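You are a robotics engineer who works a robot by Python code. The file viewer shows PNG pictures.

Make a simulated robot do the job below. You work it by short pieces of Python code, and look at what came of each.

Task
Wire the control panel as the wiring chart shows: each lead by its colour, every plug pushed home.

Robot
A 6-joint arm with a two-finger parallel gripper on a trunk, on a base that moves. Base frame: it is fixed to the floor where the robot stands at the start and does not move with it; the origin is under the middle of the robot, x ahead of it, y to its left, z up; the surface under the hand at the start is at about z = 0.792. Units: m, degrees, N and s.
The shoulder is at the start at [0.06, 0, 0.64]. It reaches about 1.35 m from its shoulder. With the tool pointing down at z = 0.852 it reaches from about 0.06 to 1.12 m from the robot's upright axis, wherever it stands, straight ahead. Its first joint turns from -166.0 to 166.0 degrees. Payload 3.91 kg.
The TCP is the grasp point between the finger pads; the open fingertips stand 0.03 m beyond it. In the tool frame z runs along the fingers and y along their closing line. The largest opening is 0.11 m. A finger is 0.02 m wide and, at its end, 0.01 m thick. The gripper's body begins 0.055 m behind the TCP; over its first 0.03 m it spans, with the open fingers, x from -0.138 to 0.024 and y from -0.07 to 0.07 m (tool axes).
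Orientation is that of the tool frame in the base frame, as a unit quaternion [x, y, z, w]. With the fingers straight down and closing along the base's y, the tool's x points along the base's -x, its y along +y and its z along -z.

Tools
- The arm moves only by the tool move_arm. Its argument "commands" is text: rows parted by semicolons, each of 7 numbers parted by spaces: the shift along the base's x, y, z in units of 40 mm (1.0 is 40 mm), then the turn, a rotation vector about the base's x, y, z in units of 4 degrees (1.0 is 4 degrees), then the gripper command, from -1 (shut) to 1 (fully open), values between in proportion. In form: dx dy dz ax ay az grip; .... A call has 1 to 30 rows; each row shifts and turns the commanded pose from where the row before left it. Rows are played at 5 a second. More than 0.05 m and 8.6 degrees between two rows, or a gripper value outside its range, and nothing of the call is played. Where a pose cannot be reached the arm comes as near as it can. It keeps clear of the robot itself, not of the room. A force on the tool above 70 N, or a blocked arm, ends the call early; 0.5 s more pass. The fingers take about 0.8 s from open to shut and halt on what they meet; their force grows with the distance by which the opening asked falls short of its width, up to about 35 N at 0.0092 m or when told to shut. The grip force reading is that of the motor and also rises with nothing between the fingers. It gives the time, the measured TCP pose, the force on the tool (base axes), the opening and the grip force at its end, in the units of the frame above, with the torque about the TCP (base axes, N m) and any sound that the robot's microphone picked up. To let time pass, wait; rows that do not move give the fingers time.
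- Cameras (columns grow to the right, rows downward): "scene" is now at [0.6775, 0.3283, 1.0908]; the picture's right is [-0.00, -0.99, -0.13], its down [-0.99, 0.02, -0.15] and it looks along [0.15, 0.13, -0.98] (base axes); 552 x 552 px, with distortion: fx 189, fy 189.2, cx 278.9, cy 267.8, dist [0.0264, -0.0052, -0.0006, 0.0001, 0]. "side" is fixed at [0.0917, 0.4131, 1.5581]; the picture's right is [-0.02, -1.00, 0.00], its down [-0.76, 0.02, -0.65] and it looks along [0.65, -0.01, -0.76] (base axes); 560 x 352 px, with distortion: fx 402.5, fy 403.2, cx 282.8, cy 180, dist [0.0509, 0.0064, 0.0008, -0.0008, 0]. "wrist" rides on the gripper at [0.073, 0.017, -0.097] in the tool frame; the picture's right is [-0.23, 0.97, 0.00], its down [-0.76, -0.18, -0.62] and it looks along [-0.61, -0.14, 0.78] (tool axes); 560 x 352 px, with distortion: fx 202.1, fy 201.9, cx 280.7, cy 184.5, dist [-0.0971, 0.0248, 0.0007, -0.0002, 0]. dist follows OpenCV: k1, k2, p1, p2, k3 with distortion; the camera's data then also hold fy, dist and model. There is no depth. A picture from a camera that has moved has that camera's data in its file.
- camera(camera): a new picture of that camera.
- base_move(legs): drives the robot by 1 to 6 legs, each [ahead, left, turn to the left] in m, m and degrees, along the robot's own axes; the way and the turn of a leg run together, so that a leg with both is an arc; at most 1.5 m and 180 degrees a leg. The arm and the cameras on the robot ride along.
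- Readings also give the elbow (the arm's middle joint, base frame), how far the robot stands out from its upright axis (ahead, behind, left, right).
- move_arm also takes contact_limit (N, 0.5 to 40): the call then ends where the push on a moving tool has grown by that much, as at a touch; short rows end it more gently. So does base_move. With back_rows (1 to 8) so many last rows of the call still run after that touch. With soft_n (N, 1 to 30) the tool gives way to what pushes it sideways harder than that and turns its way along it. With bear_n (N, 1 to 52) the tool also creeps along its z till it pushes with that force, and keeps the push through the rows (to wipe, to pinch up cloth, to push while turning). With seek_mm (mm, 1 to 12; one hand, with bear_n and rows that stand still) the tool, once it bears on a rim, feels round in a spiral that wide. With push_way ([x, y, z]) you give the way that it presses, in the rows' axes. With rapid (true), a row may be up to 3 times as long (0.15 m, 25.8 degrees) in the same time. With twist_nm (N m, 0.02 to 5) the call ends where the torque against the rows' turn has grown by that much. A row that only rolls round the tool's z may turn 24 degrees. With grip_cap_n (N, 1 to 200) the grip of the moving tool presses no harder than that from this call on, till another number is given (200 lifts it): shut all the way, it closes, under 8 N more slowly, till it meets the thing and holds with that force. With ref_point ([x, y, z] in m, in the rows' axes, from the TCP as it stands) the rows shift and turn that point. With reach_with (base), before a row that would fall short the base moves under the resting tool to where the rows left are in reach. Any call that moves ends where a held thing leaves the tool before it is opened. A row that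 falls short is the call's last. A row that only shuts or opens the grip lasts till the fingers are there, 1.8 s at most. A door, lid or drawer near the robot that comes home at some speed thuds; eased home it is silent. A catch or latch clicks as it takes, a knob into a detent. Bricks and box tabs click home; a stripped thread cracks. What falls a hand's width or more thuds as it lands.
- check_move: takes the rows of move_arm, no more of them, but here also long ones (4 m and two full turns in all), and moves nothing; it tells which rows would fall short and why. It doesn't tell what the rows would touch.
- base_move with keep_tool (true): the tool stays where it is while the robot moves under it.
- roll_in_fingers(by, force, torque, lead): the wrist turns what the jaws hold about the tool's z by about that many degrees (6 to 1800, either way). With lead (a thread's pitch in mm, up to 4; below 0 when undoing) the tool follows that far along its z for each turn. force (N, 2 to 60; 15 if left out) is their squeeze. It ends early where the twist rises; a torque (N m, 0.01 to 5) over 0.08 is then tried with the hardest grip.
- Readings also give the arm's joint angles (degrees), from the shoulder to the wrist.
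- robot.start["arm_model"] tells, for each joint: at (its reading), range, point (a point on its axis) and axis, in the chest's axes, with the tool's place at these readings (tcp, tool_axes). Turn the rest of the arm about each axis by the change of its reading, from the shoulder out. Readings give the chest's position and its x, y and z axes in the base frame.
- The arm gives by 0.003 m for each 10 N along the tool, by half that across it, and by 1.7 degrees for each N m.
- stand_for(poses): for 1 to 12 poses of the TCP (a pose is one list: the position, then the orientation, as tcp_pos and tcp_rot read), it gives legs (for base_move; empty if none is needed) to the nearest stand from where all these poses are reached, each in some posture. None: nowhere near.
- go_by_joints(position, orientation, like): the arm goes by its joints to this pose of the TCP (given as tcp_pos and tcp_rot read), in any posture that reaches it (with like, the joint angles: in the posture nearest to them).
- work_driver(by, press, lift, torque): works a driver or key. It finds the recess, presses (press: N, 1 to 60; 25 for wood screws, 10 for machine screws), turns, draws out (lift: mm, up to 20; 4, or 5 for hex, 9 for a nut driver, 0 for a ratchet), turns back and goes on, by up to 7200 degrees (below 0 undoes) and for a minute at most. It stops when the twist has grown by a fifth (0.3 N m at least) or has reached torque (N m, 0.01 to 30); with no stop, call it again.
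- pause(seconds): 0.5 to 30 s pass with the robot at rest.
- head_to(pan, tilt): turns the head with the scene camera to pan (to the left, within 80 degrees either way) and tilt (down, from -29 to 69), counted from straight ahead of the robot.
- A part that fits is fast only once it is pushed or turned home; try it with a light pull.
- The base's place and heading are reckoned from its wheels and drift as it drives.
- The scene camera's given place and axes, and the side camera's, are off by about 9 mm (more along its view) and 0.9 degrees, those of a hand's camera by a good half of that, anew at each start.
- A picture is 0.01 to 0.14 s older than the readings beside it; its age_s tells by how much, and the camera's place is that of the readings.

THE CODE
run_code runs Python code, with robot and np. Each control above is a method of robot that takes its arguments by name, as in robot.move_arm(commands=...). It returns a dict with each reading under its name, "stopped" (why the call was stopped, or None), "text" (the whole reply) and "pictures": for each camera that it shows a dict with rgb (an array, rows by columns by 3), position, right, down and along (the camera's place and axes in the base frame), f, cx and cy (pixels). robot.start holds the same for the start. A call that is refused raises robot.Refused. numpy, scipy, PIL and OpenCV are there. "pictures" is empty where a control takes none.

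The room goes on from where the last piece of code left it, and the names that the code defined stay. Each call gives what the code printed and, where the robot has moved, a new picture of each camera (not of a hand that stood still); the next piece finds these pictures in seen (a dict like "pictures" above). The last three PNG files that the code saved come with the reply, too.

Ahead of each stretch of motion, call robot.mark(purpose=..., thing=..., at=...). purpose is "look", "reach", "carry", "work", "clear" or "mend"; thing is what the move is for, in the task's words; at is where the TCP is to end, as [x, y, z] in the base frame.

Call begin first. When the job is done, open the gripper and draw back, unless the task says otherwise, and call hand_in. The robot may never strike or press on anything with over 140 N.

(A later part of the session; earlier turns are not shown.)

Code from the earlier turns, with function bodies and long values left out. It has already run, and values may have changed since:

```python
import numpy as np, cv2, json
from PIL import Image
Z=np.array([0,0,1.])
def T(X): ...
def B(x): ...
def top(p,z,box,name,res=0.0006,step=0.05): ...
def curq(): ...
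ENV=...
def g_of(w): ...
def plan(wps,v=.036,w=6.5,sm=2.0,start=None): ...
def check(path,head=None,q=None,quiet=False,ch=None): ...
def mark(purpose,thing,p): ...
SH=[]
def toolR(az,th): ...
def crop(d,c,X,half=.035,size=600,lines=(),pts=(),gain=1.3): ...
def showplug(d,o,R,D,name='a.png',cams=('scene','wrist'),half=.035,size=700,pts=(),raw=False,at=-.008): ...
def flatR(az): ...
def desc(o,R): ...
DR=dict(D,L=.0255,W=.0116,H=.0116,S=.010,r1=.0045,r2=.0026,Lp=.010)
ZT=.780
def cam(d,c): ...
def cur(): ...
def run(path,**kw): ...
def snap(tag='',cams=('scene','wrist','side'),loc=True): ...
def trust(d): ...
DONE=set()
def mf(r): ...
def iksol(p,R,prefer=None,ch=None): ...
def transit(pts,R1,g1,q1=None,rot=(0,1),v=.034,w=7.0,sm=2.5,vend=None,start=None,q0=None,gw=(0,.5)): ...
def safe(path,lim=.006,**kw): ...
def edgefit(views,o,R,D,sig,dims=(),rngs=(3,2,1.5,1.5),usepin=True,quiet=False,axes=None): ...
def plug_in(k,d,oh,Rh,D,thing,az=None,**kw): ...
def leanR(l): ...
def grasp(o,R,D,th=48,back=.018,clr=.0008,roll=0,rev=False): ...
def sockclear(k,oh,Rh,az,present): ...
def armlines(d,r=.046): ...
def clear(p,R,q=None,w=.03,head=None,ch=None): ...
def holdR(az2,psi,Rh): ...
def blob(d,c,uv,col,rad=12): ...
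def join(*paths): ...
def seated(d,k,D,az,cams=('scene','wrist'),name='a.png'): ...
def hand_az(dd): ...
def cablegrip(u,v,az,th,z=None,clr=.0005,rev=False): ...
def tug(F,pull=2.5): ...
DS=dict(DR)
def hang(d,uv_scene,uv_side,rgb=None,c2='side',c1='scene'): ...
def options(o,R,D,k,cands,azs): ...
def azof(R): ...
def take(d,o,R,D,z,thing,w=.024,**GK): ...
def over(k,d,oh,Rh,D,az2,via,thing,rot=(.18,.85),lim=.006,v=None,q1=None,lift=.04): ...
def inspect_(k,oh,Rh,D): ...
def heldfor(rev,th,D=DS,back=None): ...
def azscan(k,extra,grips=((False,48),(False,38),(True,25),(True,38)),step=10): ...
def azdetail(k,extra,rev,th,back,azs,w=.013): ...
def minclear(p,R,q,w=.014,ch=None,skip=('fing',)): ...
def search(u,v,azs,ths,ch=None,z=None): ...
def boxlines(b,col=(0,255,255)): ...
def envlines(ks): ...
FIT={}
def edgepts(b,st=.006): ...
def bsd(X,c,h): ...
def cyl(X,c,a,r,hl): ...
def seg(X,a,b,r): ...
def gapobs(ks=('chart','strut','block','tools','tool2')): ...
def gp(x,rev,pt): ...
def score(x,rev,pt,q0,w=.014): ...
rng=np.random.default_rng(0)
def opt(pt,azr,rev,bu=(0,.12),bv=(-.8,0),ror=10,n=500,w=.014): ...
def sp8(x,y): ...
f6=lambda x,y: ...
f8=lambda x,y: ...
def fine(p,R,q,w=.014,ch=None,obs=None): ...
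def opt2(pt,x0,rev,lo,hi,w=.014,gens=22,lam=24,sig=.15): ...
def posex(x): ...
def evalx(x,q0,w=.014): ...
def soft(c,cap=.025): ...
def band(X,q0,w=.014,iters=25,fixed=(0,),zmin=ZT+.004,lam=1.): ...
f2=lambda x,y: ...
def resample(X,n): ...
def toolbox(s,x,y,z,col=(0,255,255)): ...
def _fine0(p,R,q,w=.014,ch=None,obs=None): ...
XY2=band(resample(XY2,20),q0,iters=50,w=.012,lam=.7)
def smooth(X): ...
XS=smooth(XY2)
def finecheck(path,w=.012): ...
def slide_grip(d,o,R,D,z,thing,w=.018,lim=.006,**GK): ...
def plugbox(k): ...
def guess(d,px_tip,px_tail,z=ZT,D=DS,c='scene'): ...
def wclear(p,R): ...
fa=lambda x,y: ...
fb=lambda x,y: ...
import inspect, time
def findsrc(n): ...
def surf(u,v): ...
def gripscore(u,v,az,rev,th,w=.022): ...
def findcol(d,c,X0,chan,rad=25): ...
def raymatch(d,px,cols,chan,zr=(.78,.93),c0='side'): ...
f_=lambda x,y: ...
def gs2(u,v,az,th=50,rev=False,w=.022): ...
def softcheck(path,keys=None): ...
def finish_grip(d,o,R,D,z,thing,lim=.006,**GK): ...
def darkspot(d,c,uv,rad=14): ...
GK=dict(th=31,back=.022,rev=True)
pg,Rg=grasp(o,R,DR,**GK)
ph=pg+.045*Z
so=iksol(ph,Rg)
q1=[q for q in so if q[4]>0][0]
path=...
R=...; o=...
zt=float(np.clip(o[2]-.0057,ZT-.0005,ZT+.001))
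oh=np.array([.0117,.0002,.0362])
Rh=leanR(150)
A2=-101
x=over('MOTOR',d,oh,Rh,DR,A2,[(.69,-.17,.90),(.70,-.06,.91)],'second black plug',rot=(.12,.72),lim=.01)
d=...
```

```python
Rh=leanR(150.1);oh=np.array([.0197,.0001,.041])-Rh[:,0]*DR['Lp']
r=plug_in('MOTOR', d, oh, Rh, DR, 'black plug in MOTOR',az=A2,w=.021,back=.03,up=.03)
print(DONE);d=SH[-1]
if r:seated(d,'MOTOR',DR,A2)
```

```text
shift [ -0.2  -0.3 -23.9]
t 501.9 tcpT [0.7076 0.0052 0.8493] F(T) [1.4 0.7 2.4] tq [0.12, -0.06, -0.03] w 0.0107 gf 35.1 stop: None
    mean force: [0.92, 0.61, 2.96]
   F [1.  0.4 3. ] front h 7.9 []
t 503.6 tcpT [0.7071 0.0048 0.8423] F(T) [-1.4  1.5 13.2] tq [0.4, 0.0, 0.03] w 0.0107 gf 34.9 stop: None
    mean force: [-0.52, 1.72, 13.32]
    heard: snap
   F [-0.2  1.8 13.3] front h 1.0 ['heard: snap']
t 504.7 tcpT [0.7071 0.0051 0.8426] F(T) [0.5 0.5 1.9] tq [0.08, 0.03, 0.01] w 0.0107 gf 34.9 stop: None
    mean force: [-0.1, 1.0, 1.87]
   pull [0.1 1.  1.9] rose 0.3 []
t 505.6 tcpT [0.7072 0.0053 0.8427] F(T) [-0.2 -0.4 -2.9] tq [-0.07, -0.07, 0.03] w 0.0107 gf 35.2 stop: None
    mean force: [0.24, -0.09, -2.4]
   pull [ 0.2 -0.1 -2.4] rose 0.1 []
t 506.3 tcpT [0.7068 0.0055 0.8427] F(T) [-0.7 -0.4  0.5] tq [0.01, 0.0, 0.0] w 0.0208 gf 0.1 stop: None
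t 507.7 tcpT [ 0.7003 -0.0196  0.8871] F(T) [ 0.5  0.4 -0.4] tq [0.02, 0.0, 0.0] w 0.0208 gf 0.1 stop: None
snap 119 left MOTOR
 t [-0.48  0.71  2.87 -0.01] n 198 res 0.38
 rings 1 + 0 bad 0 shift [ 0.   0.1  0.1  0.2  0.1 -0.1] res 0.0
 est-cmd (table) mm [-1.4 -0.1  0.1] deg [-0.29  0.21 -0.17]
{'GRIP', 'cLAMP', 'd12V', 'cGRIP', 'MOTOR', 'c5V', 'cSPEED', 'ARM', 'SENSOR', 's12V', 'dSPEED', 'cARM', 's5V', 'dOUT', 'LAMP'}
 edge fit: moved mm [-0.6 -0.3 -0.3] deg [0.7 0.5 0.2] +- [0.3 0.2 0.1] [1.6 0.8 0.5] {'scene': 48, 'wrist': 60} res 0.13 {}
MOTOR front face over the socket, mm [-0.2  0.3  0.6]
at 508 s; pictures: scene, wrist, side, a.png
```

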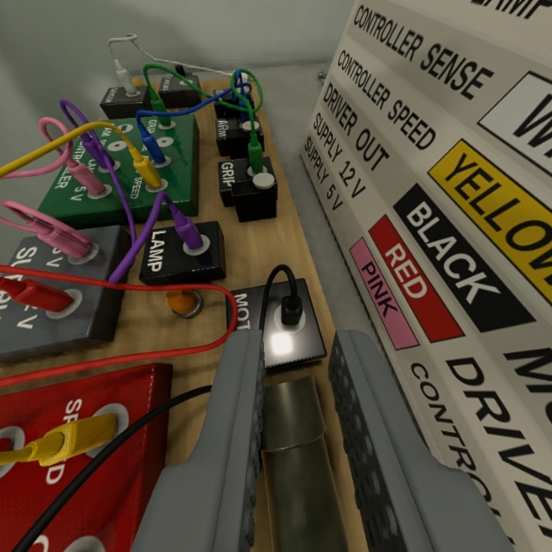

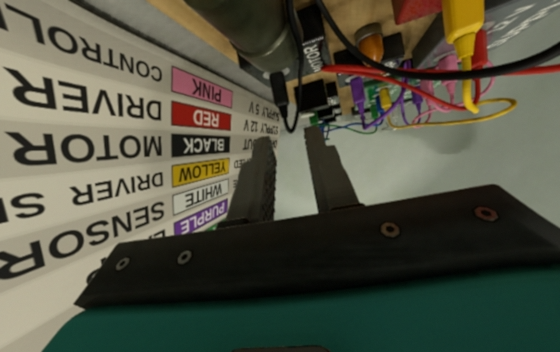

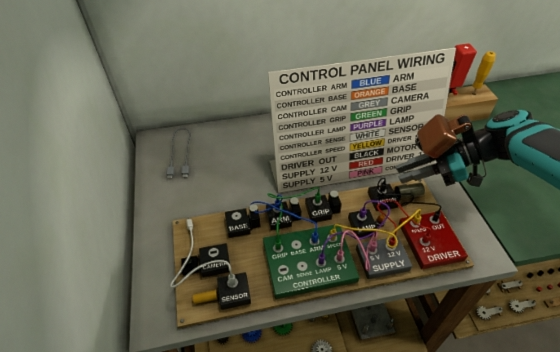

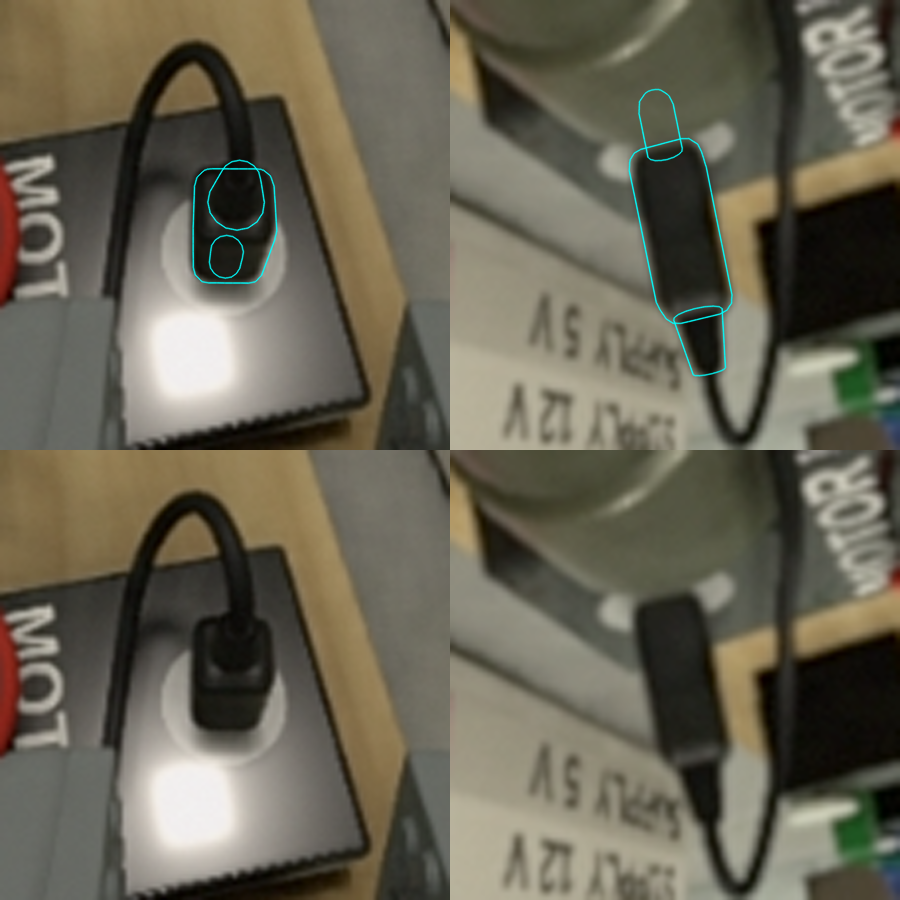

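```python
for nm in ('o1','o2'):desc(*FIT[nm][:2])
t0=time.time();RES={}
for pt in ((.9812,-.0945),(.9822,-.089),(.9832,-.083)):
    for x0 in ((60,45,-8,0,0),(66,38,0,0,0)):
        RES[pt,x0]=opt2(pt,x0,False,(40,20,-15,0,0),(100,56,12,1e-5,1e-5),gens=16,sig=.08,lam=20,w=.012 if pt[1]<-.09 else .018)
print(time.time()-t0)
```

```text
plug front [ 0.9834 -0.0814  0.7859] az -96.8 pitch -0.7 roll -0.3
 plug front [ 1.0205 -0.086   0.7861] az -97.5 pitch -1.0 roll -0.1
nor 11 [ 63.99  43.65 -12.7    0.     0.  ] [   3.   29.   85.   51.   56. -109.] {'body': '12 block', 'flange': '11 block', 'wrist': '13 tools', 'wcam': '18 block', 'head': '22 strut', 'fore': '11 chart'}
nor 11 [ 64.04  43.7  -12.31   0.     0.  ] [   3.   29.   85.   51.   56. -109.] {'body': '11 block', 'flange': '11 block', 'wrist': '12 tools', 'wcam': '18 block', 'fore': '11 chart'}
nor 11 [ 63.12  45.8  -12.01   0.     0.  ] [   3.   29.   86.   54.   56. -110.] {'body': '11 block', 'flange': '11 block', 'wrist': '12 tools', 'wcam': '18 block', 'head': '22 strut', 'fore': '11 chart'}
nor 9 [61.3  45.64 -8.76  0.    0.  ] [   3.   30.   85.   52.   57. -106.] {'body': '9 block', 'flange': '11 block', 'wrist': '9 tools', 'wcam': '20 block', 'fore': '10 chart'}
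nor 11 [ 61.98  48.4  -11.86   0.     0.  ] [   3.   29.   87.   57.   56. -112.] {'body': '11 block', 'flange': '11 block', 'wrist': '13 tools', 'wcam': '16 table2', 'head': '20 strut', 'fore': '11 chart'}
nor 10 [ 61.75  48.41 -11.32   0.     0.  ] [   3.   29.   86.   57.   56. -111.] {'body': '10 block', 'flange': '11 block', 'wrist': '13 tools', 'wcam': '16 table2', 'head': '21 strut', 'fore': '11 chart'}
8.754342794418335
at 508 s; pictures: none, as the robot has not moved
```

```python
q0=np.array([3,29,86,55,56,-110.]);t0=time.time()
def best_at(pos,x0,w,rmin=-11):
    xb=np.r_[pos,x0];sb=evalx(xb,q0,w)[0]
    for it in range(160):
        x=xb.copy();x[3:]+=rng.normal(size=3)*(2. if it<80 else .6);x[5]=max(x[5],rmin);s_=evalx(x,q0,w)[0]
        if s_>sb:sb,xb=s_,x
    c=evalx(xb,q0,w)[2];print(np.round(xb,4),'%.1f'%(sb*1000),{k:'%.0f %s'%(a*1000,b) for k,(a,b) in c.items() if a<.016});return xb
_sd=dict(ENV)
for pos in ((.9838,-.0775,ZT+.0035),(.9838,-.0775,ZT+.016),(.982,-.092,ZT+.0035),(.980,-.105,ZT+.005),(.975,-.105,ZT+.016),(.96,-.115,ZT+.01),(.94,-.125,ZT+.012),(.92,-.135,ZT+.015)):
    c0=_fine0
    xb=best_at(pos,(63,45,-10),.021)
print(time.time()-t0)
```

```text
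[  0.9838  -0.0775   0.7835  61.1825  50.9088 -10.9857] 11.7 {'body': '12 block', 'flange': '12 block', 'wrist': '13 tools', 'wcam': '13 table2', 'fore': '12 chart'}
[  0.9838  -0.0775   0.796   59.6245  53.8188 -10.5806] 14.7 {'body': '15 block', 'flange': '15 block', 'wrist': '15 tools', 'fore': '15 chart!'}
[  0.982   -0.092    0.7835  62.2021  44.9961 -11.    ] 11.6 {'body': '12 block', 'flange': '13 block', 'wrist': '12 tools', 'fore': '12 chart'}
[  0.98    -0.105    0.785   63.0671  39.8152 -11.    ] 10.6 {'body': '11 block', 'flange': '11 tools', 'wrist': '12 tools', 'fore': '11 chart'}
[  0.975   -0.105    0.796   61.9608  41.9919 -11.    ] 14.2 {'body': '14 block', 'flange': '15 tools', 'wrist': '16 tools', 'fore': '14 chart!'}
[  0.96    -0.115    0.79    68.7656  35.5021 -11.    ] 13.9 {'body': '14 block', 'flange': '14 tools', 'wrist': '14 chart', 'head': '15 strut', 'fore': '14 chart!'}
[ 0.94   -0.125   0.792  67.2753 30.429  -4.2057] 12.3 {'body': '13 tools', 'flange': '13 tools', 'wrist': '12 chart', 'fore': '14 chart!'}
[  0.92    -0.135    0.795   67.4135  42.3545 -11.    ] 7.8 {'fing': '14 block', 'body': '8 block', 'head': '10 chart', 'neck': '8 chart'}
6.700349807739258
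at 508 s; pictures: none, as the robot has not moved
```

```python
t0=time.time()
xa=np.array([.9838,-.0775,ZT+.016,60.5,52,-10])
X0=resample([xa,[.975,-.10,.797,62,43,-10],[.96,-.113,.795,66,36,-8],[.94,-.122,.796,66,31,-3],[.915,-.13,.80,64,33,2]]+list(XY2[6:]),26)
XO=band(X0,np.array([3,29,86,55,56,-110.]),iters=45,w=.016,lam=.7,zmin=ZT+.012);print(time.time()-t0)
```

```text
[ 0.984 -0.078  0.796] [ 60.  52. -10.] 12 {'body': '17 block', 'flange': '17 block', 'wrist': '12 tools', 'fore': '12 chart!'}
[ 0.977 -0.086  0.798] [ 61.  50. -10.] 15 {'body': '17 block', 'flange': '19 block', 'wrist': '15 tools', 'head': '20 strut', 'fore': '16 chart!'}
[ 0.971 -0.092  0.8  ] [ 62.  47. -10.] 18 {'body': '18 block', 'flange': '21 tools', 'wrist': '19 tools', 'head': '18 strut', 'fore': '18 chart!'}
[ 0.965 -0.098  0.801] [62. 45. -9.] 17 {'body': '17 block', 'flange': '20 tools', 'wrist': '18 tools', 'head': '18 strut', 'fore': '20 chart!'}
[ 0.961 -0.103  0.802] [64. 42. -8.] 17 {'body': '17 block', 'flange': '18 tools', 'wrist': '17 chart', 'head': '19 strut', 'fore': '19 chart!'}
[ 0.953 -0.108  0.8  ] [65. 40. -7.] 16 {'body': '16 block', 'flange': '18 tools', 'wrist': '17 tools', 'head': '17 strut', 'fore': '21 chart!'}
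[ 0.946 -0.111  0.799] [65. 38. -5.] 15 {'body': '15 block', 'flange': '17 tools', 'wrist': '17 chart', 'head': '17 strut'}
[ 0.938 -0.114  0.799] [65. 36. -3.] 14 {'body': '14 tools', 'flange': '19 tools', 'wrist': '15 chart', 'head': '17 strut'}
[ 0.929 -0.119  0.798] [64. 34. -2.] 11 {'body': '11 tools', 'wrist': '14 chart', 'head': '14 strut'}
[ 0.919 -0.129  0.797] [62. 34. -1.] 11 {'body': '11 chart', 'head': '15 strut'}
[ 0.911 -0.14   0.796] [60. 34.  0.] 8 {'body': '8 bar'}
[ 0.903 -0.148  0.799] [60. 37.  2.] 9 {'body': '9 bar'}
[ 0.896 -0.153  0.797] [59. 38.  3.] 10 {'body': '10 bar'}
[ 0.889 -0.16   0.796] [59. 39.  4.] 12 {'body': '12 bar', 'head': '16 chart'}
[ 0.883 -0.166  0.798] [59. 39.  5.] 13 {'body': '13 bar', 'head': '15 chart'}
[ 0.876 -0.173  0.8  ] [58. 40.  6.] 15 {'body': '15 bar', 'head': '15 chart'}
[ 0.871 -0.181  0.802] [58. 40.  6.] 16 {'body': '16 bar', 'head': '16 chart'}
[ 0.866 -0.19   0.804] [58. 40.  7.] 19 {'body': '20 bar', 'head': '19 chart'}
[ 0.861 -0.197  0.807] [58. 39.  7.] 21 {'body': '24 bar', 'head': '21 chart'}
[ 0.856 -0.205  0.811] [58. 39.  6.] 21 {'head': '21 chart'}
[ 0.849 -0.211  0.814] [58. 38.  5.] 21 {'head': '21 chart'}
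[ 0.841 -0.217  0.817] [58. 38.  4.] 23 {'head': '23 chart'}
[ 0.834 -0.222  0.82 ] [58. 37.  3.] 26 {}
[ 0.826 -0.228  0.824] [57. 37.  2.] 32 {}
[ 0.818 -0.234  0.825] [56. 36.  1.] 39 {}
[ 0.811 -0.241  0.827] [56. 35.  1.] 47 {}
33.66919708251953
at 508 s; pictures: none, as the robot has not moved
```

```python
q=np.array([3,29,86,35,66,-95.])
print([round(evalx(x,q,.016)[0]*1000) for x in XY2[:10]])
X1=np.array(list(XO[:8])+[[.929,-.116,.799,65,33.5,-.5],[.920,-.120,.799,64.7,32.6,1.5]]+list(XY2[3:]))
XO2=band(X1,np.array([3,29,86,55,56,-110.]),iters=30,w=.016,lam=.4,zmin=ZT+.012)
D_=np.array([XO2[i]+(XO2[i+1]-XO2[i])*f for i in range(len(XO2)-1) for f in (0,.5)]);print([round(evalx(x,q,.016)[0]*1000) for x in D_])
```

```text
[8, 10, 12, 10, 9, 8, 10, 11, 13, 14]
[ 0.984 -0.078  0.796] [ 60.  52. -10.] 12 {'body': '17 block', 'flange': '17 block', 'wrist': '12 tools', 'fore': '12 chart!'}
[ 0.976 -0.085  0.8  ] [ 61.  50. -10.] 16 {'body': '19 block', 'flange': '21 tools', 'wrist': '17 tools', 'head': '19 strut', 'fore': '16 chart!'}
[ 0.971 -0.093  0.802] [ 61.  47. -10.] 18 {'body': '18 block', 'flange': '20 tools', 'wrist': '18 tools', 'head': '18 strut', 'fore': '19 chart!'}
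[ 0.965 -0.098  0.803] [62. 45. -9.] 17 {'body': '18 block', 'flange': '19 tools', 'wrist': '17 tools', 'head': '18 strut', 'fore': '20 chart!'}
[ 0.958 -0.102  0.803] [63. 43. -8.] 17 {'body': '18 block', 'flange': '20 tools', 'wrist': '17 chart', 'head': '17 strut', 'fore': '21 chart!'}
[ 0.952 -0.105  0.803] [64. 40. -6.] 17 {'body': '17 tools', 'flange': '18 tools', 'wrist': '17 tools', 'head': '18 strut', 'fore': '21 chart!'}
[ 0.946 -0.108  0.803] [65. 38. -4.] 16 {'body': '16 tools', 'flange': '17 tools', 'wrist': '17 tools', 'head': '18 strut', 'fore': '21 chart!'}
[ 0.938 -0.109  0.803] [65. 37. -2.] 16 {'body': '16 tools', 'flange': '17 tools', 'wrist': '17 tools', 'head': '18 strut', 'fore': '21 chart!'}
[ 0.931 -0.112  0.802] [65. 35.  0.] 14 {'body': '14 tools', 'flange': '17 tools', 'wrist': '16 chart', 'head': '19 strut'}
[ 0.922 -0.114  0.801] [64. 34.  2.] 12 {'body': '12 tools', 'wrist': '15 chart', 'head': '15 strut'}
[ 0.913 -0.125  0.799] [63. 34.  2.] 10 {'body': '10 tools', 'head': '13 strut'}
[ 0.909 -0.13   0.8  ] [63. 34.  3.] 9 {'body': '9 tools'}
[ 0.902 -0.142  0.799] [62. 36.  3.] 8 {'body': '8 bar'}
[ 0.894 -0.153  0.797] [61. 38.  3.] 10 {'body': '10 bar'}
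[ 0.889 -0.159  0.797] [60. 38.  4.] 11 {'body': '11 bar', 'head': '16 chart'}
[ 0.881 -0.168  0.798] [58. 39.  5.] 13 {'body': '13 bar', 'head': '16 chart'}
[ 0.874 -0.176  0.798] [57. 40.  6.] 15 {'body': '15 bar', 'head': '16 chart'}
[ 0.87  -0.186  0.801] [57. 40.  6.] 18 {'body': '18 bar', 'head': '18 chart'}
[ 0.866 -0.192  0.803] [57. 40.  7.] 20 {'body': '21 bar', 'head': '20 chart'}
[ 0.861 -0.2    0.808] [57. 40.  6.] 22 {'head': '22 chart'}
[ 0.856 -0.207  0.811] [58. 39.  6.] 23 {'head': '23 chart'}
[ 0.85  -0.212  0.814] [58. 38.  5.] 22 {'head': '22 chart'}
[ 0.842 -0.217  0.817] [58. 38.  4.] 22 {'head': '22 chart'}
[ 0.834 -0.222  0.82 ] [58. 37.  3.] 26 {}
[ 0.826 -0.228  0.823] [58. 37.  2.] 33 {}
[ 0.818 -0.234  0.826] [57. 36.  1.] 39 {}
[ 0.811 -0.241  0.827] [56. 35.  1.] 47 {}
[12, 14, 16, 17, 18, 17, 17, 18, 17, 18, 17, 17, 16, 16, 16, 15, 14, 13, 12, 9, 10, 10, 9, 6, 8, 8, 10, 11, 11, 12, 13, 14, 15, 16, 18, 18, 20, 21, 22, 23, 23, 22, 22, 22, 22, 24, 26, 29, 33, 36, 39, 43]
at 508 s; pictures: none, as the robot has not moved
```

```python
XO=np.array(list(smooth(XO2)[:10])+list(XS[3:]));XO[0]=[.9835,-.079,ZT+.017,60.2,52.3,-10.3]
d=SH[119];trust(d);p0,R0=cur();w=.014
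pm,Rm=posex(XO[-3])
pathA=transit([B([.695,-.07,.93]),B([.705,-.19,.925]),B([.765,-.255,.88]),pm],Rm,g_of(w),rot=(.15,.85),v=[.028,.034,.03,.016],w=7)
pathB=[posex(x)+(g_of(w if i<len(XO)-10 else .021),) for i,x in enumerate(XO[-4:2:-1])]
if safe(pathA,.008) and finecheck(pathA+pathB,.016)>=7:
    mark('reach','orange lead',posex(XO[0])[0]);r=run(pathA)
    if not r['stopped']:r=run(pathB+[pathB[-1]],contact_limit=4);d=snap('above orange')
    print({k:'%.0f %s'%(a*1000,b) for k,(a,b) in fine(d['p'],d['R'],curq(),.02).items()})
    o,R,_=edgefit([(d,'scene'),(d,'wrist')],*FIT['o1'],[.003,.003,.0003,.01,.01,.04],rngs=(5,4,3,2,1.5));desc(o,R);showplug(d,o,R,DS,size=450,raw=True)
```

```text
16 rows; ikerr 0.0000 q end [ 14.  20.  91.  39.  70. -96.] max dq [2. 2. 2. 3. 3. 3.] | J5 [70. 85.]
  clear: {'fing': '29 PMOTOR@0', 'body': '46 PdOUT@0', 'head': '35 chart@15'}
[99, 99, 99, 99, 88, 89, 81, 73, 70, 75, 74, 67, 53, 41, 34, 32, 26, 22, 21, 21, 20, 18, 15, 14, 13, 11, 9, 7, 8, 8, 10, 14, 15, 16, 17, 18, 17]
t 511.2 tcpT [ 0.8219 -0.2378  0.8534] F(T) [-0.9 -0.2  0.5] tq [-0.01, 0.01, 0.0] w 0.015 gf 0.1 stop: None
t 519.8 tcpT [ 0.9555 -0.1094  0.8313] F(T) [0.7 0.6 0.3] tq [-0.02, 0.0, 0.01] w 0.0208 gf 0.1 stop: None
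snap 120 above orange
 t [-1.    0.93  2.29 -0.22] n 174 res 0.24
 no rings
 est-cmd (table) mm [ 0.4 -1.6  0.2] deg [ 0.11 -0.01  0.13]
{'fing': '39 block', 'body': '17 block', 'flange': '18 tools', 'wrist': '17 tools', 'wcam': '34 block', 'head': '19 strut', 'neck': '42 chart', 'fore': '23 chart!'}
 edge fit: moved mm [ 0.8  0.1 -0.5] deg [ 0.1 -0.8 -0.4] +- [0.1 0.1 0.2] [0.5 0.5 0.4] {'scene': 136, 'wrist': 48} res 0.14 {}
 plug front [ 0.9834 -0.0822  0.7854] az -97.2 pitch 0.1 roll -0.2
at 520 s; pictures: scene, wrist, side, a.png
```

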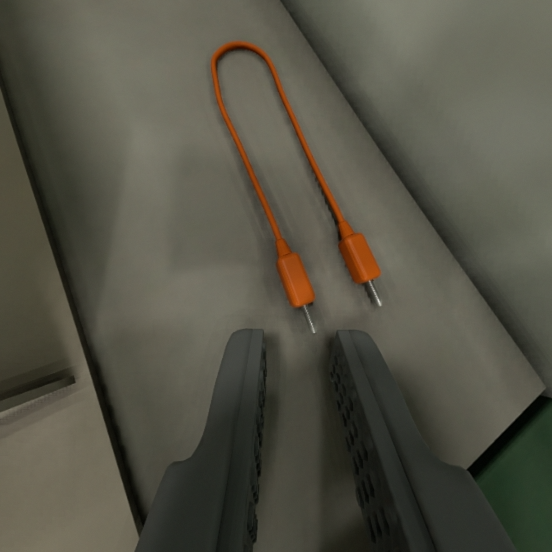

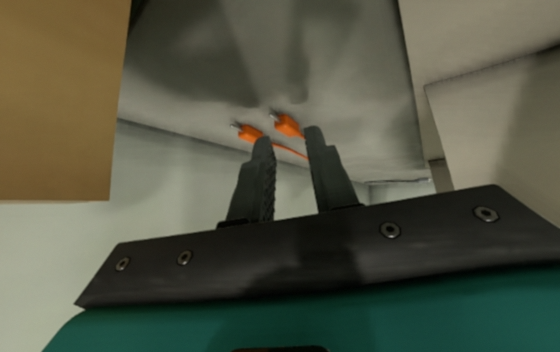

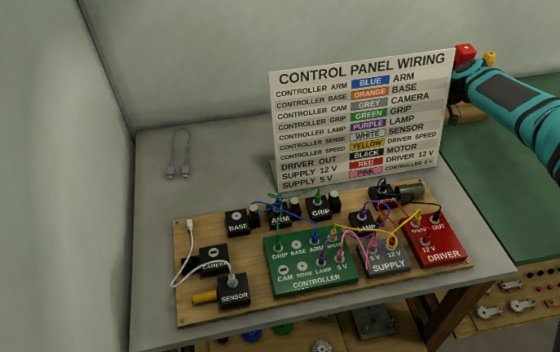

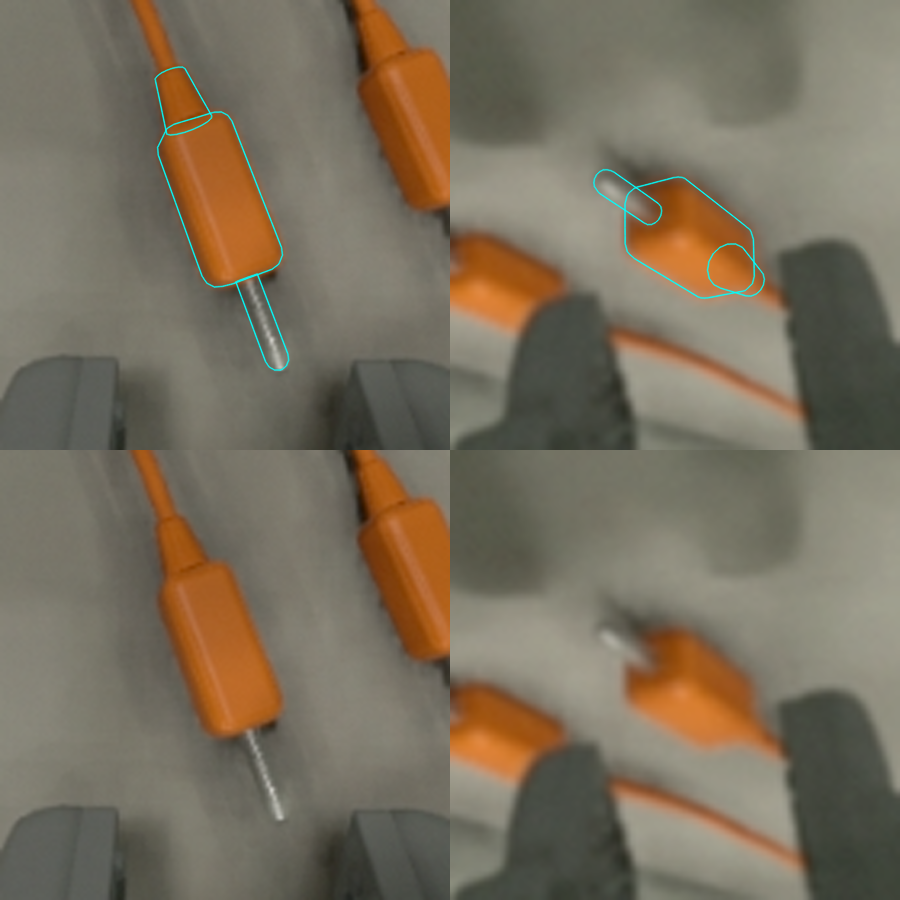

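```python
trust(d);w=.023
xg=np.array([.9836,-.0782,ZT+.0038,61.2,50.6,-11]);xs=[XO[2],XO[1],[.981,-.0815,ZT+.016,60.5,51.3,-10.5],[.9828,-.0792,ZT+.010,60.8,51,-10.8],[.9835,-.0783,ZT+.006,61.1,50.7,-11],xg]
path=[posex(np.array(x))+(g_of(w),) for x in xs]
if finecheck(path,.023)>=8:
    mark('reach','orange lead',path[-1][0]);r=run(path+[path[-1]]*2,contact_limit=4)
    if not r['stopped']:
        r=run([path[-1][:2]+(-1,)]*2);d=snap('orange pinched')
        Image.fromarray(np.hstack([crop(d,c,B(xg[:3]),.035,600,gain=1.5) for c in ('scene','wrist')])).save('a.png')
```

```text
[17, 16, 15, 11, 9, 12]
t 522.0 tcpT [ 0.9717 -0.0888  0.8112] F(T) [-1.1 -1.2  0.6] tq [0.0, 0.05, 0.01] w 0.0228 gf 0.0 stop: None
    mean force: [-0.36, -0.17, -0.16]
t 523.0 tcpT [ 0.9719 -0.09    0.8112] F(T) [ 0.1 -0.5  1.7] tq [0.04, 0.01, 0.02] w 0.0107 gf 34.8 stop: None
    mean force: [-0.12, 0.13, 0.85]
snap 121 orange pinched
 t [-1.57  1.07  2.17  0.27] n 176 res 0.35
 no rings
 est-cmd (table) mm [0.2 0.4 0.3] deg [ 0.29 -0.2   0.08]
at 523 s; pictures: scene, wrist, side, a.png
```

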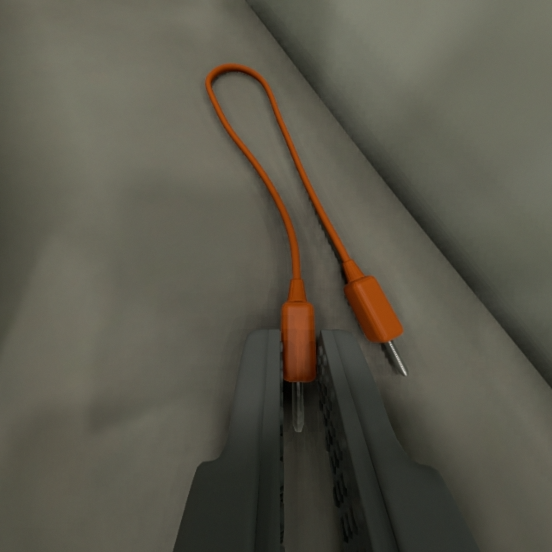

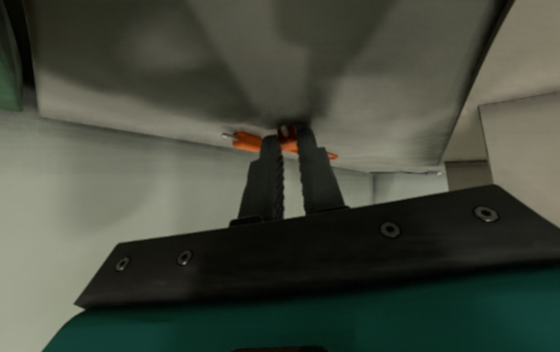

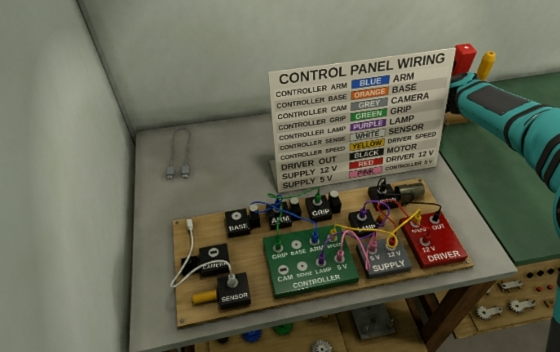

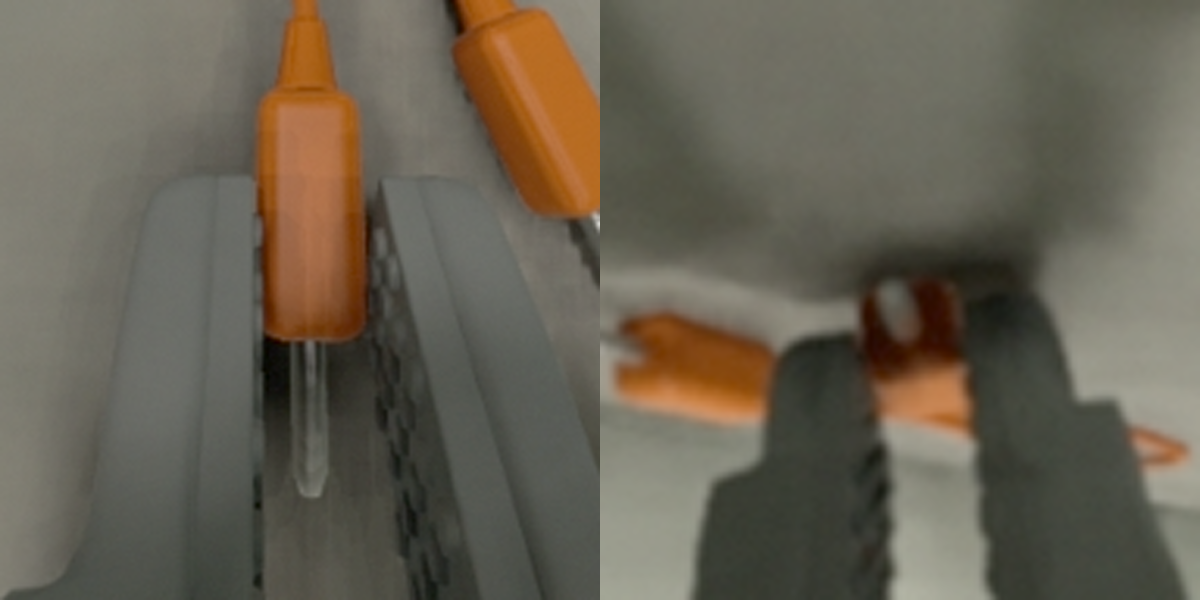

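```python
trust(d);p0,R0=cur()
xs=[[.9835,-.0783,ZT+.007,61.1,50.7,-11],[.9825,-.0795,ZT+.012,60.7,51.2,-10.7],[.980,-.082,ZT+.017,60.5,51,-10.3]]+list(XO[1:-5])
path=[posex(np.array(x))+(-1,) for x in xs]
wps=[posex(np.array(x))+(-1,v_) for x,v_ in (([.845,-.235,.812,56,40,4],.014),([.82,-.285,.812,52,44,0],.02),([.78,-.34,.808,48,47,0],.02))]
path2=plan(wps,sm=2,start=path[-1][:2])
if finecheck(path+path2)>=7:
    check(path+path2);mark('carry','orange lead',B([.58,-.55,.81]))
    r=run(path,contact_limit=5)
    if not r['stopped']:
        r=run(path2+[path2[-1]]);d=snap('orange out')
        top(cam(d,'scene'),ZT+.004,(.75,1.08,-.40,.05),'b.png',res=.0006,step=.05)
```

```text
[9, 12, 15, 16, 17, 17, 18, 17, 16, 15, 14, 10, 8, 8, 7, 9, 11, 13, 14, 15, 18, 20, 21, 21, 24, 32, 36, 44, 58, 64, 61, 58, 55, 53, 99]
35 rows; ikerr 0.0000 q end [  25.   20.   97.   52.   68. -107.] max dq [2. 1. 1. 3. 2. 3.] | J5 [56. 72.]
  clear: {'fing': '4 table@0', 'body': '2 tools@11', 'flange': '12 block@0', 'wrist': '4 tools@10', 'wcam': '17 table2@0', 'head': '13 strut@12', 'neck': '31 chart@15', 'fore': '10 chart@0'}
t 531.7 tcpT [ 0.8448 -0.2202  0.8433] F(T) [ 0.2 -0.5  0.3] tq [-0.01, 0.0, 0.0] w 0.0107 gf 34.7 stop: None
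t 535.0 tcpT [ 0.7699 -0.3506  0.8362] F(T) [-0.6  0.4 -0.3] tq [0.0, 0.01, -0.01] w 0.0107 gf 35.1 stop: None
snap 122 orange out
 t [-1.15  1.23  2.08  0.17] n 175 res 0.27
 no rings
 est-cmd (table) mm [0.4 0.8 0.1] deg [-0.23  0.36  0.15]
at 535 s; pictures: scene, wrist, side, b.png
```

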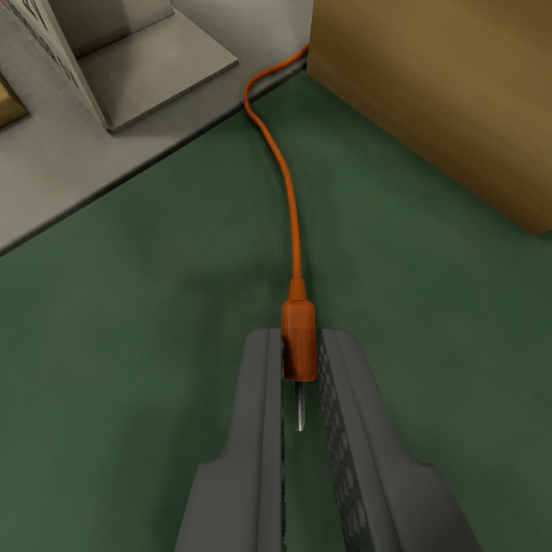

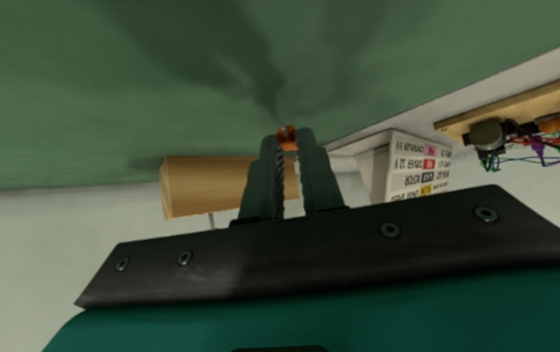

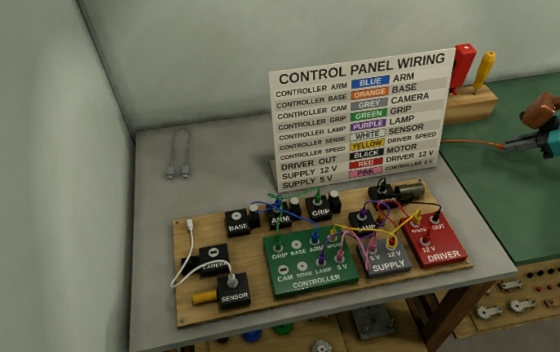

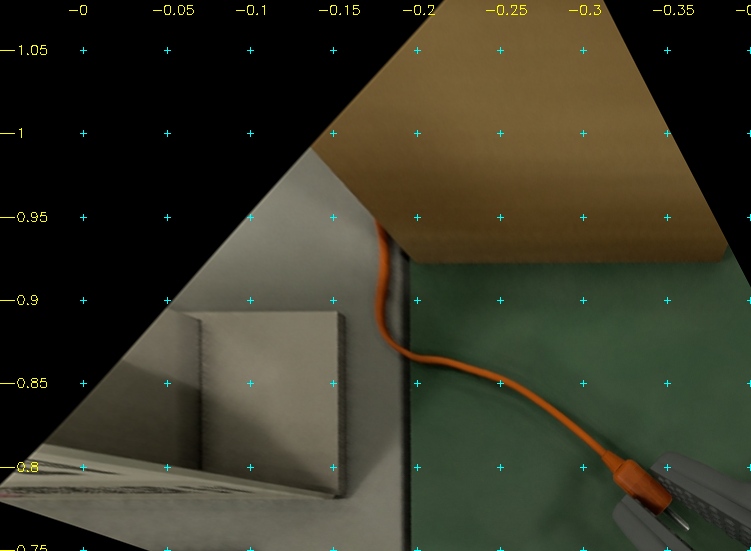

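```python
trust(d)
wps=[posex(np.array(x))+(-1,v_) for x,v_ in (([.745,-.365,.865,48,47,0],.02),([.68,-.425,.88,46,48,0],.02))]
path=plan(wps,sm=2)
if safe(path,.01):
    r=run(path+[path[-1]],contact_limit=3);d=snap('orange out 2')
    top(cam(d,'scene'),ZT+.004,(.70,1.03,-.45,-.05),'b.png',res=.0006,step=.05)
```

```text
11 rows; ikerr 0.0000 q end [  35.   15.   95.   49.   78. -108.] max dq [1. 1. 0. 0. 1. 1.] | J5 [69. 78.]
  clear: {'fing': '31 table2@0'}
t 542.1 tcpT [ 0.6694 -0.4356  0.9067] F(T) [ 0.6 -0.  -1.1] tq [0.02, -0.03, 0.02] w 0.0107 gf 34.9 stop: None
snap 123 orange out 2
 t [-0.58  1.47  2.41  0.16] n 198 res 0.32
 no rings
 est-cmd (table) mm [-0.3 -0.3 -0.7] deg [ 0.24 -0.18 -0.32]
at 542 s; pictures: scene, wrist, side, b.png
```

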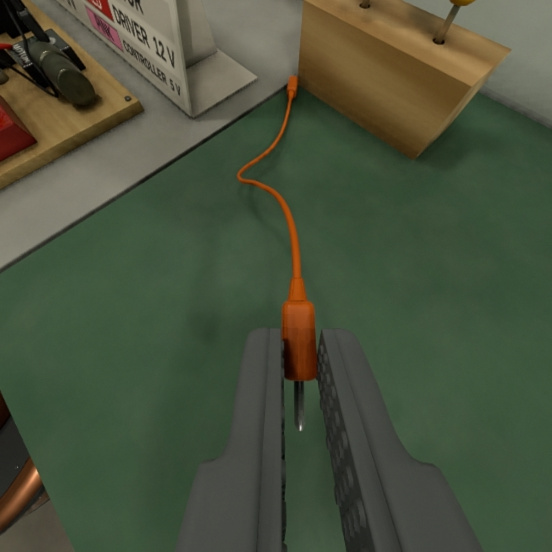

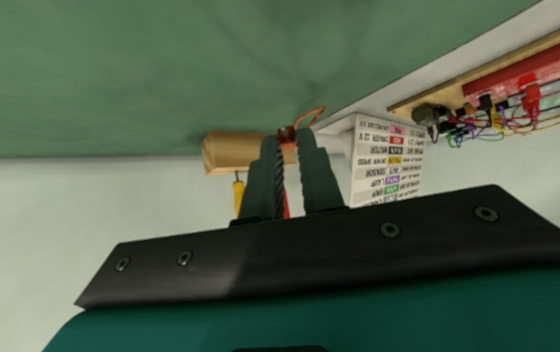

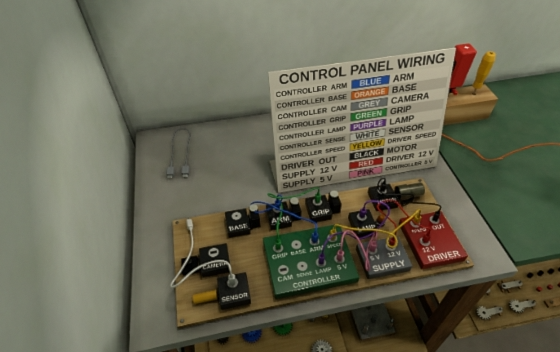

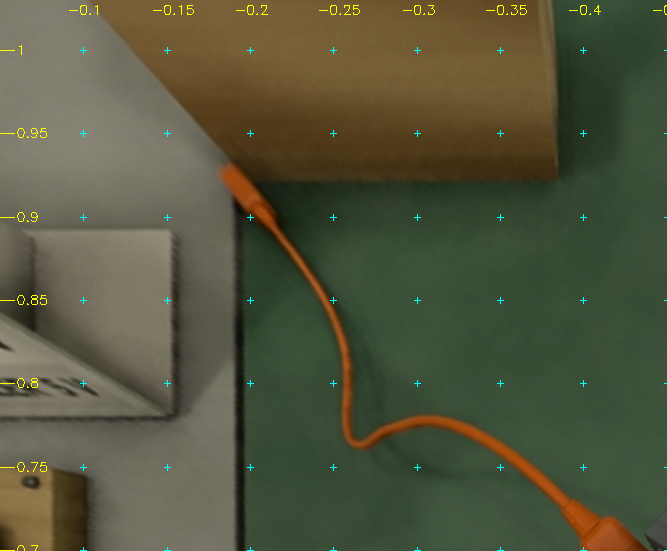

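```python
trust(d)
wps=[posex(np.array(x))+(-1,v_) for x,v_ in (([.63,-.485,.86,45,49,0],.018),([.585,-.538,.81,44,50,0],.022),([.572,-.552,ZT+.0055,44,50.5,0],.012))]
path=plan(wps,sm=2)
if safe(path,.01):
    r=run(path+[path[-1]]);print(mf(r))
    if not r['stopped']:
        p1,R1,_=path[-1];mark('clear','orange lead',p1+.06*Z)
        r=run([(p1,R1,g_of(.03))]);
        path=plan([(p1+.03*Z+B([.004,.004,0]),R1,g_of(.03),.016),(p1+B([.06,.062,.075]),R1,g_of(.026),.03),(B([.75,-.37,.875]),toolR(45,52),g_of(.024),.03)],sm=2)
        mark('reach','first orange plug',B([.80,-.315,.81]))
        if safe(path,.01):r=run(path+[path[-1]])
        d=snap('orange laid');top(cam(d,'scene'),ZT+.0055,(.74,.94,-.38,-.18),'b.png',res=.0003,step=.02)
```

```text
14 rows; ikerr 0.0000 q end [  48.   22.   97.   49.   81. -121.] max dq [1. 1. 0. 0. 1. 1.] | J5 [78. 81.]
  clear: {'fing': '5 table2@13', 'body': '48 table2@13', 'wcam': '44 table2@13'}
t 545.2 tcpT [ 0.5595 -0.5633  0.8126] F(T) [-0.7 -0.3 -0.1] tq [0.01, 0.02, -0.01] w 0.0107 gf 35.1 stop: None
[-0.6667 -0.2747 -0.1   ]
t 545.9 tcpT [ 0.5594 -0.5632  0.8121] F(T) [ 0.4 -0.4  0.4] tq [0.01, -0.03, -0.01] w 0.03 gf 0.1 stop: None
    mean force: [0.1, -0.06, -0.44]
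14 rows; ikerr 0.0000 q end [  28.   18.   97.   56.   71. -107.] max dq [2. 1. 1. 1. 2. 2.] | J5 [71. 82.]
  clear: {'fing': '9 table2@0', 'wcam': '47 table2@0'}
t 549.1 tcpT [ 0.751  -0.3688  0.8761] F(T) [ 0.7 -0.5 -0.1] tq [0.01, 0.02, -0.01] w 0.0242 gf 0.0 stop: None
snap 124 orange laid
 t [-0.61  1.57  2.3   0.1 ] n 175 res 0.56
 no rings
 est-cmd (table) mm [ 0.6 -0.   0.1] deg [-0.18  0.14 -0.06]
at 549 s; pictures: scene, wrist, side, b.png
```

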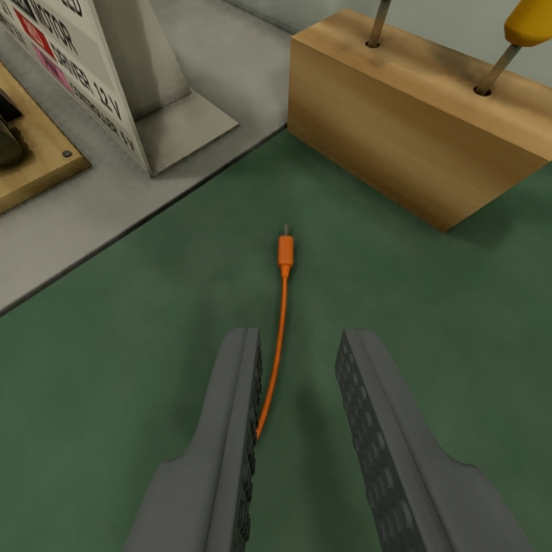

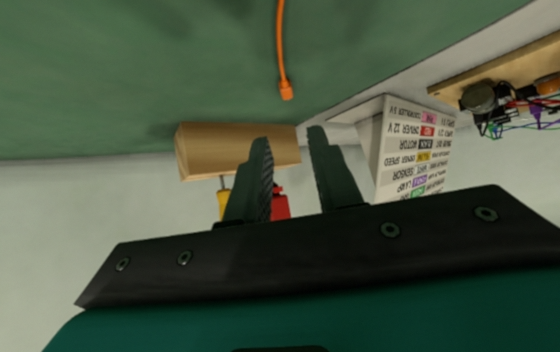

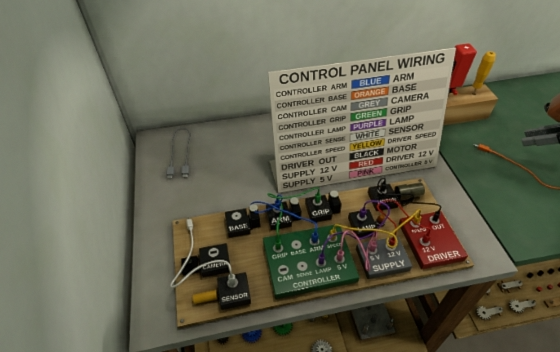

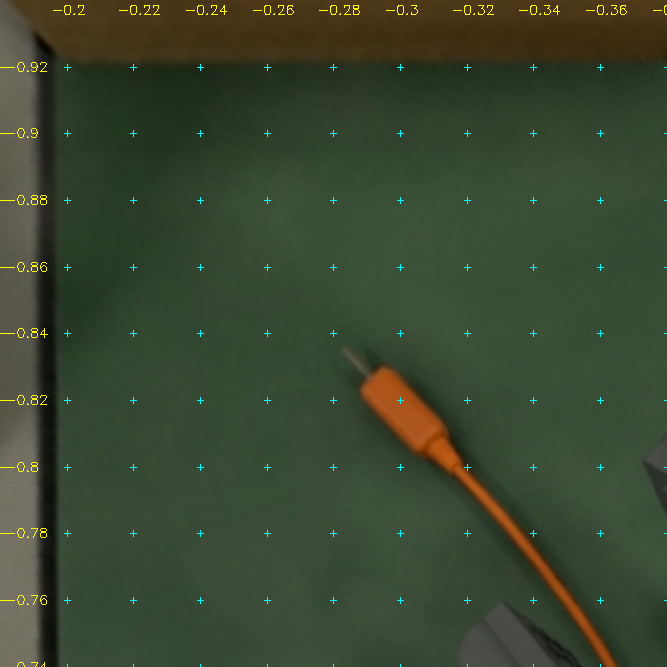

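```python
o,R,_=edgefit([(d,'scene'),(d,'wrist')],B([.8245,-.2935,ZT+.0057]),flatR(44),DS,[.003,.003,.001,.1,.02,.1],rngs=(5,4,3,2,1.5));desc(o,R);showplug(d,o,R,DS,'b.png',size=450,raw=True)
for th in (48,50,52):azdetail('cBASE',[],False,th,.0195,[176,180,184])
GK=dict(th=50.5,back=.0195)
trust(d);pg,Rg=grasp(B(np.r_[T(o)[:2],ZT+.0057]),flatR(azof(R)),DS,**GK);ph=pg+.022*Z-.008*R[:,0]
path=plan([(ph,Rg,g_of(.024),.022)],sm=1.5)
if safe(path,.01):
    mark('reach','first orange plug',pg);r=run(path+[path[-1]]);d=snap('above orange 1')
    o,R,_=edgefit([(d,'scene'),(d,'wrist')],o,R,DS,[.003,.003,.001,.1,.02,.1],rngs=(5,4,3,2,1.5));desc(o,R);showplug(d,o,R,DS,'b.png',size=450,raw=True)
```

```text
edge fit: moved mm [ 0.7 -0.1  0.2] deg [-0.9  0.7 -0.3] +- [0.3 0.2 0.4] [2.6 1.  0.6] {'scene': 71, 'wrist': 30} res 0.14 {}
 plug front [ 0.8251 -0.2931  0.7859] az 43.7 pitch -0.7 roll -0.9
   cBASE nor 48 176 {'fing': '10 PcGRIP', 'head': '12 ctrl'}
   cBASE nor 48 180 {'fing': '11 PcLAMP', 'head': '12 ctrl'}
   cBASE nor 48 184 {'fing': '9 PcLAMP', 'head': '12 ctrl'}
   cBASE nor 50 176 {'fing': '10 PcGRIP', 'head': '16 ctrl'}
   cBASE nor 50 180 {'fing': '11 PcGRIP', 'head': '16 ctrl'}
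   cBASE nor 50 184 {'fing': '10 PcARM', 'head': '16 ctrl'}
   cBASE nor 52 176 {'fing': '10 PcGRIP', 'head': '19 ctrl'}
   cBASE nor 52 180 {'fing': '11 PcGRIP', 'head': '19 ctrl'}
   cBASE nor 52 184 {'fing': '10 PcARM', 'head': '19 ctrl'}
6 rows; ikerr 0.0000 q end [  23.   20.   99.   57.   63. -106.] max dq [1. 0. 0. 0. 2. 0.] | J5 [63. 70.]
  clear: {'fing': '22 table2@5', 'wcam': '37 table2@5'}
t 550.6 tcpT [ 0.7925 -0.3227  0.8296] F(T) [ 0.2 -0.5  0.1] tq [0.02, -0.01, 0.01] w 0.0242 gf 0.0 stop: None
snap 125 above orange 1
 t [-0.57  1.54  2.23  0.09] n 175 res 0.41
 no rings
 est-cmd (table) mm [-0.6  0.1 -0.2] deg [-0.11 -0.26  0.34]
 edge fit: moved mm [ 0.   0.1 -0.1] deg [ 6.7  0.1 -0.2] +- [0.1 0.1 0.2] [1.3 0.9 0.3] {'scene': 150, 'wrist': 41} res 0.11 {}
 plug front [ 0.825  -0.293   0.7858] az 43.4 pitch -0.8 roll 5.8
at 551 s; pictures: scene, wrist, side, b.png
```

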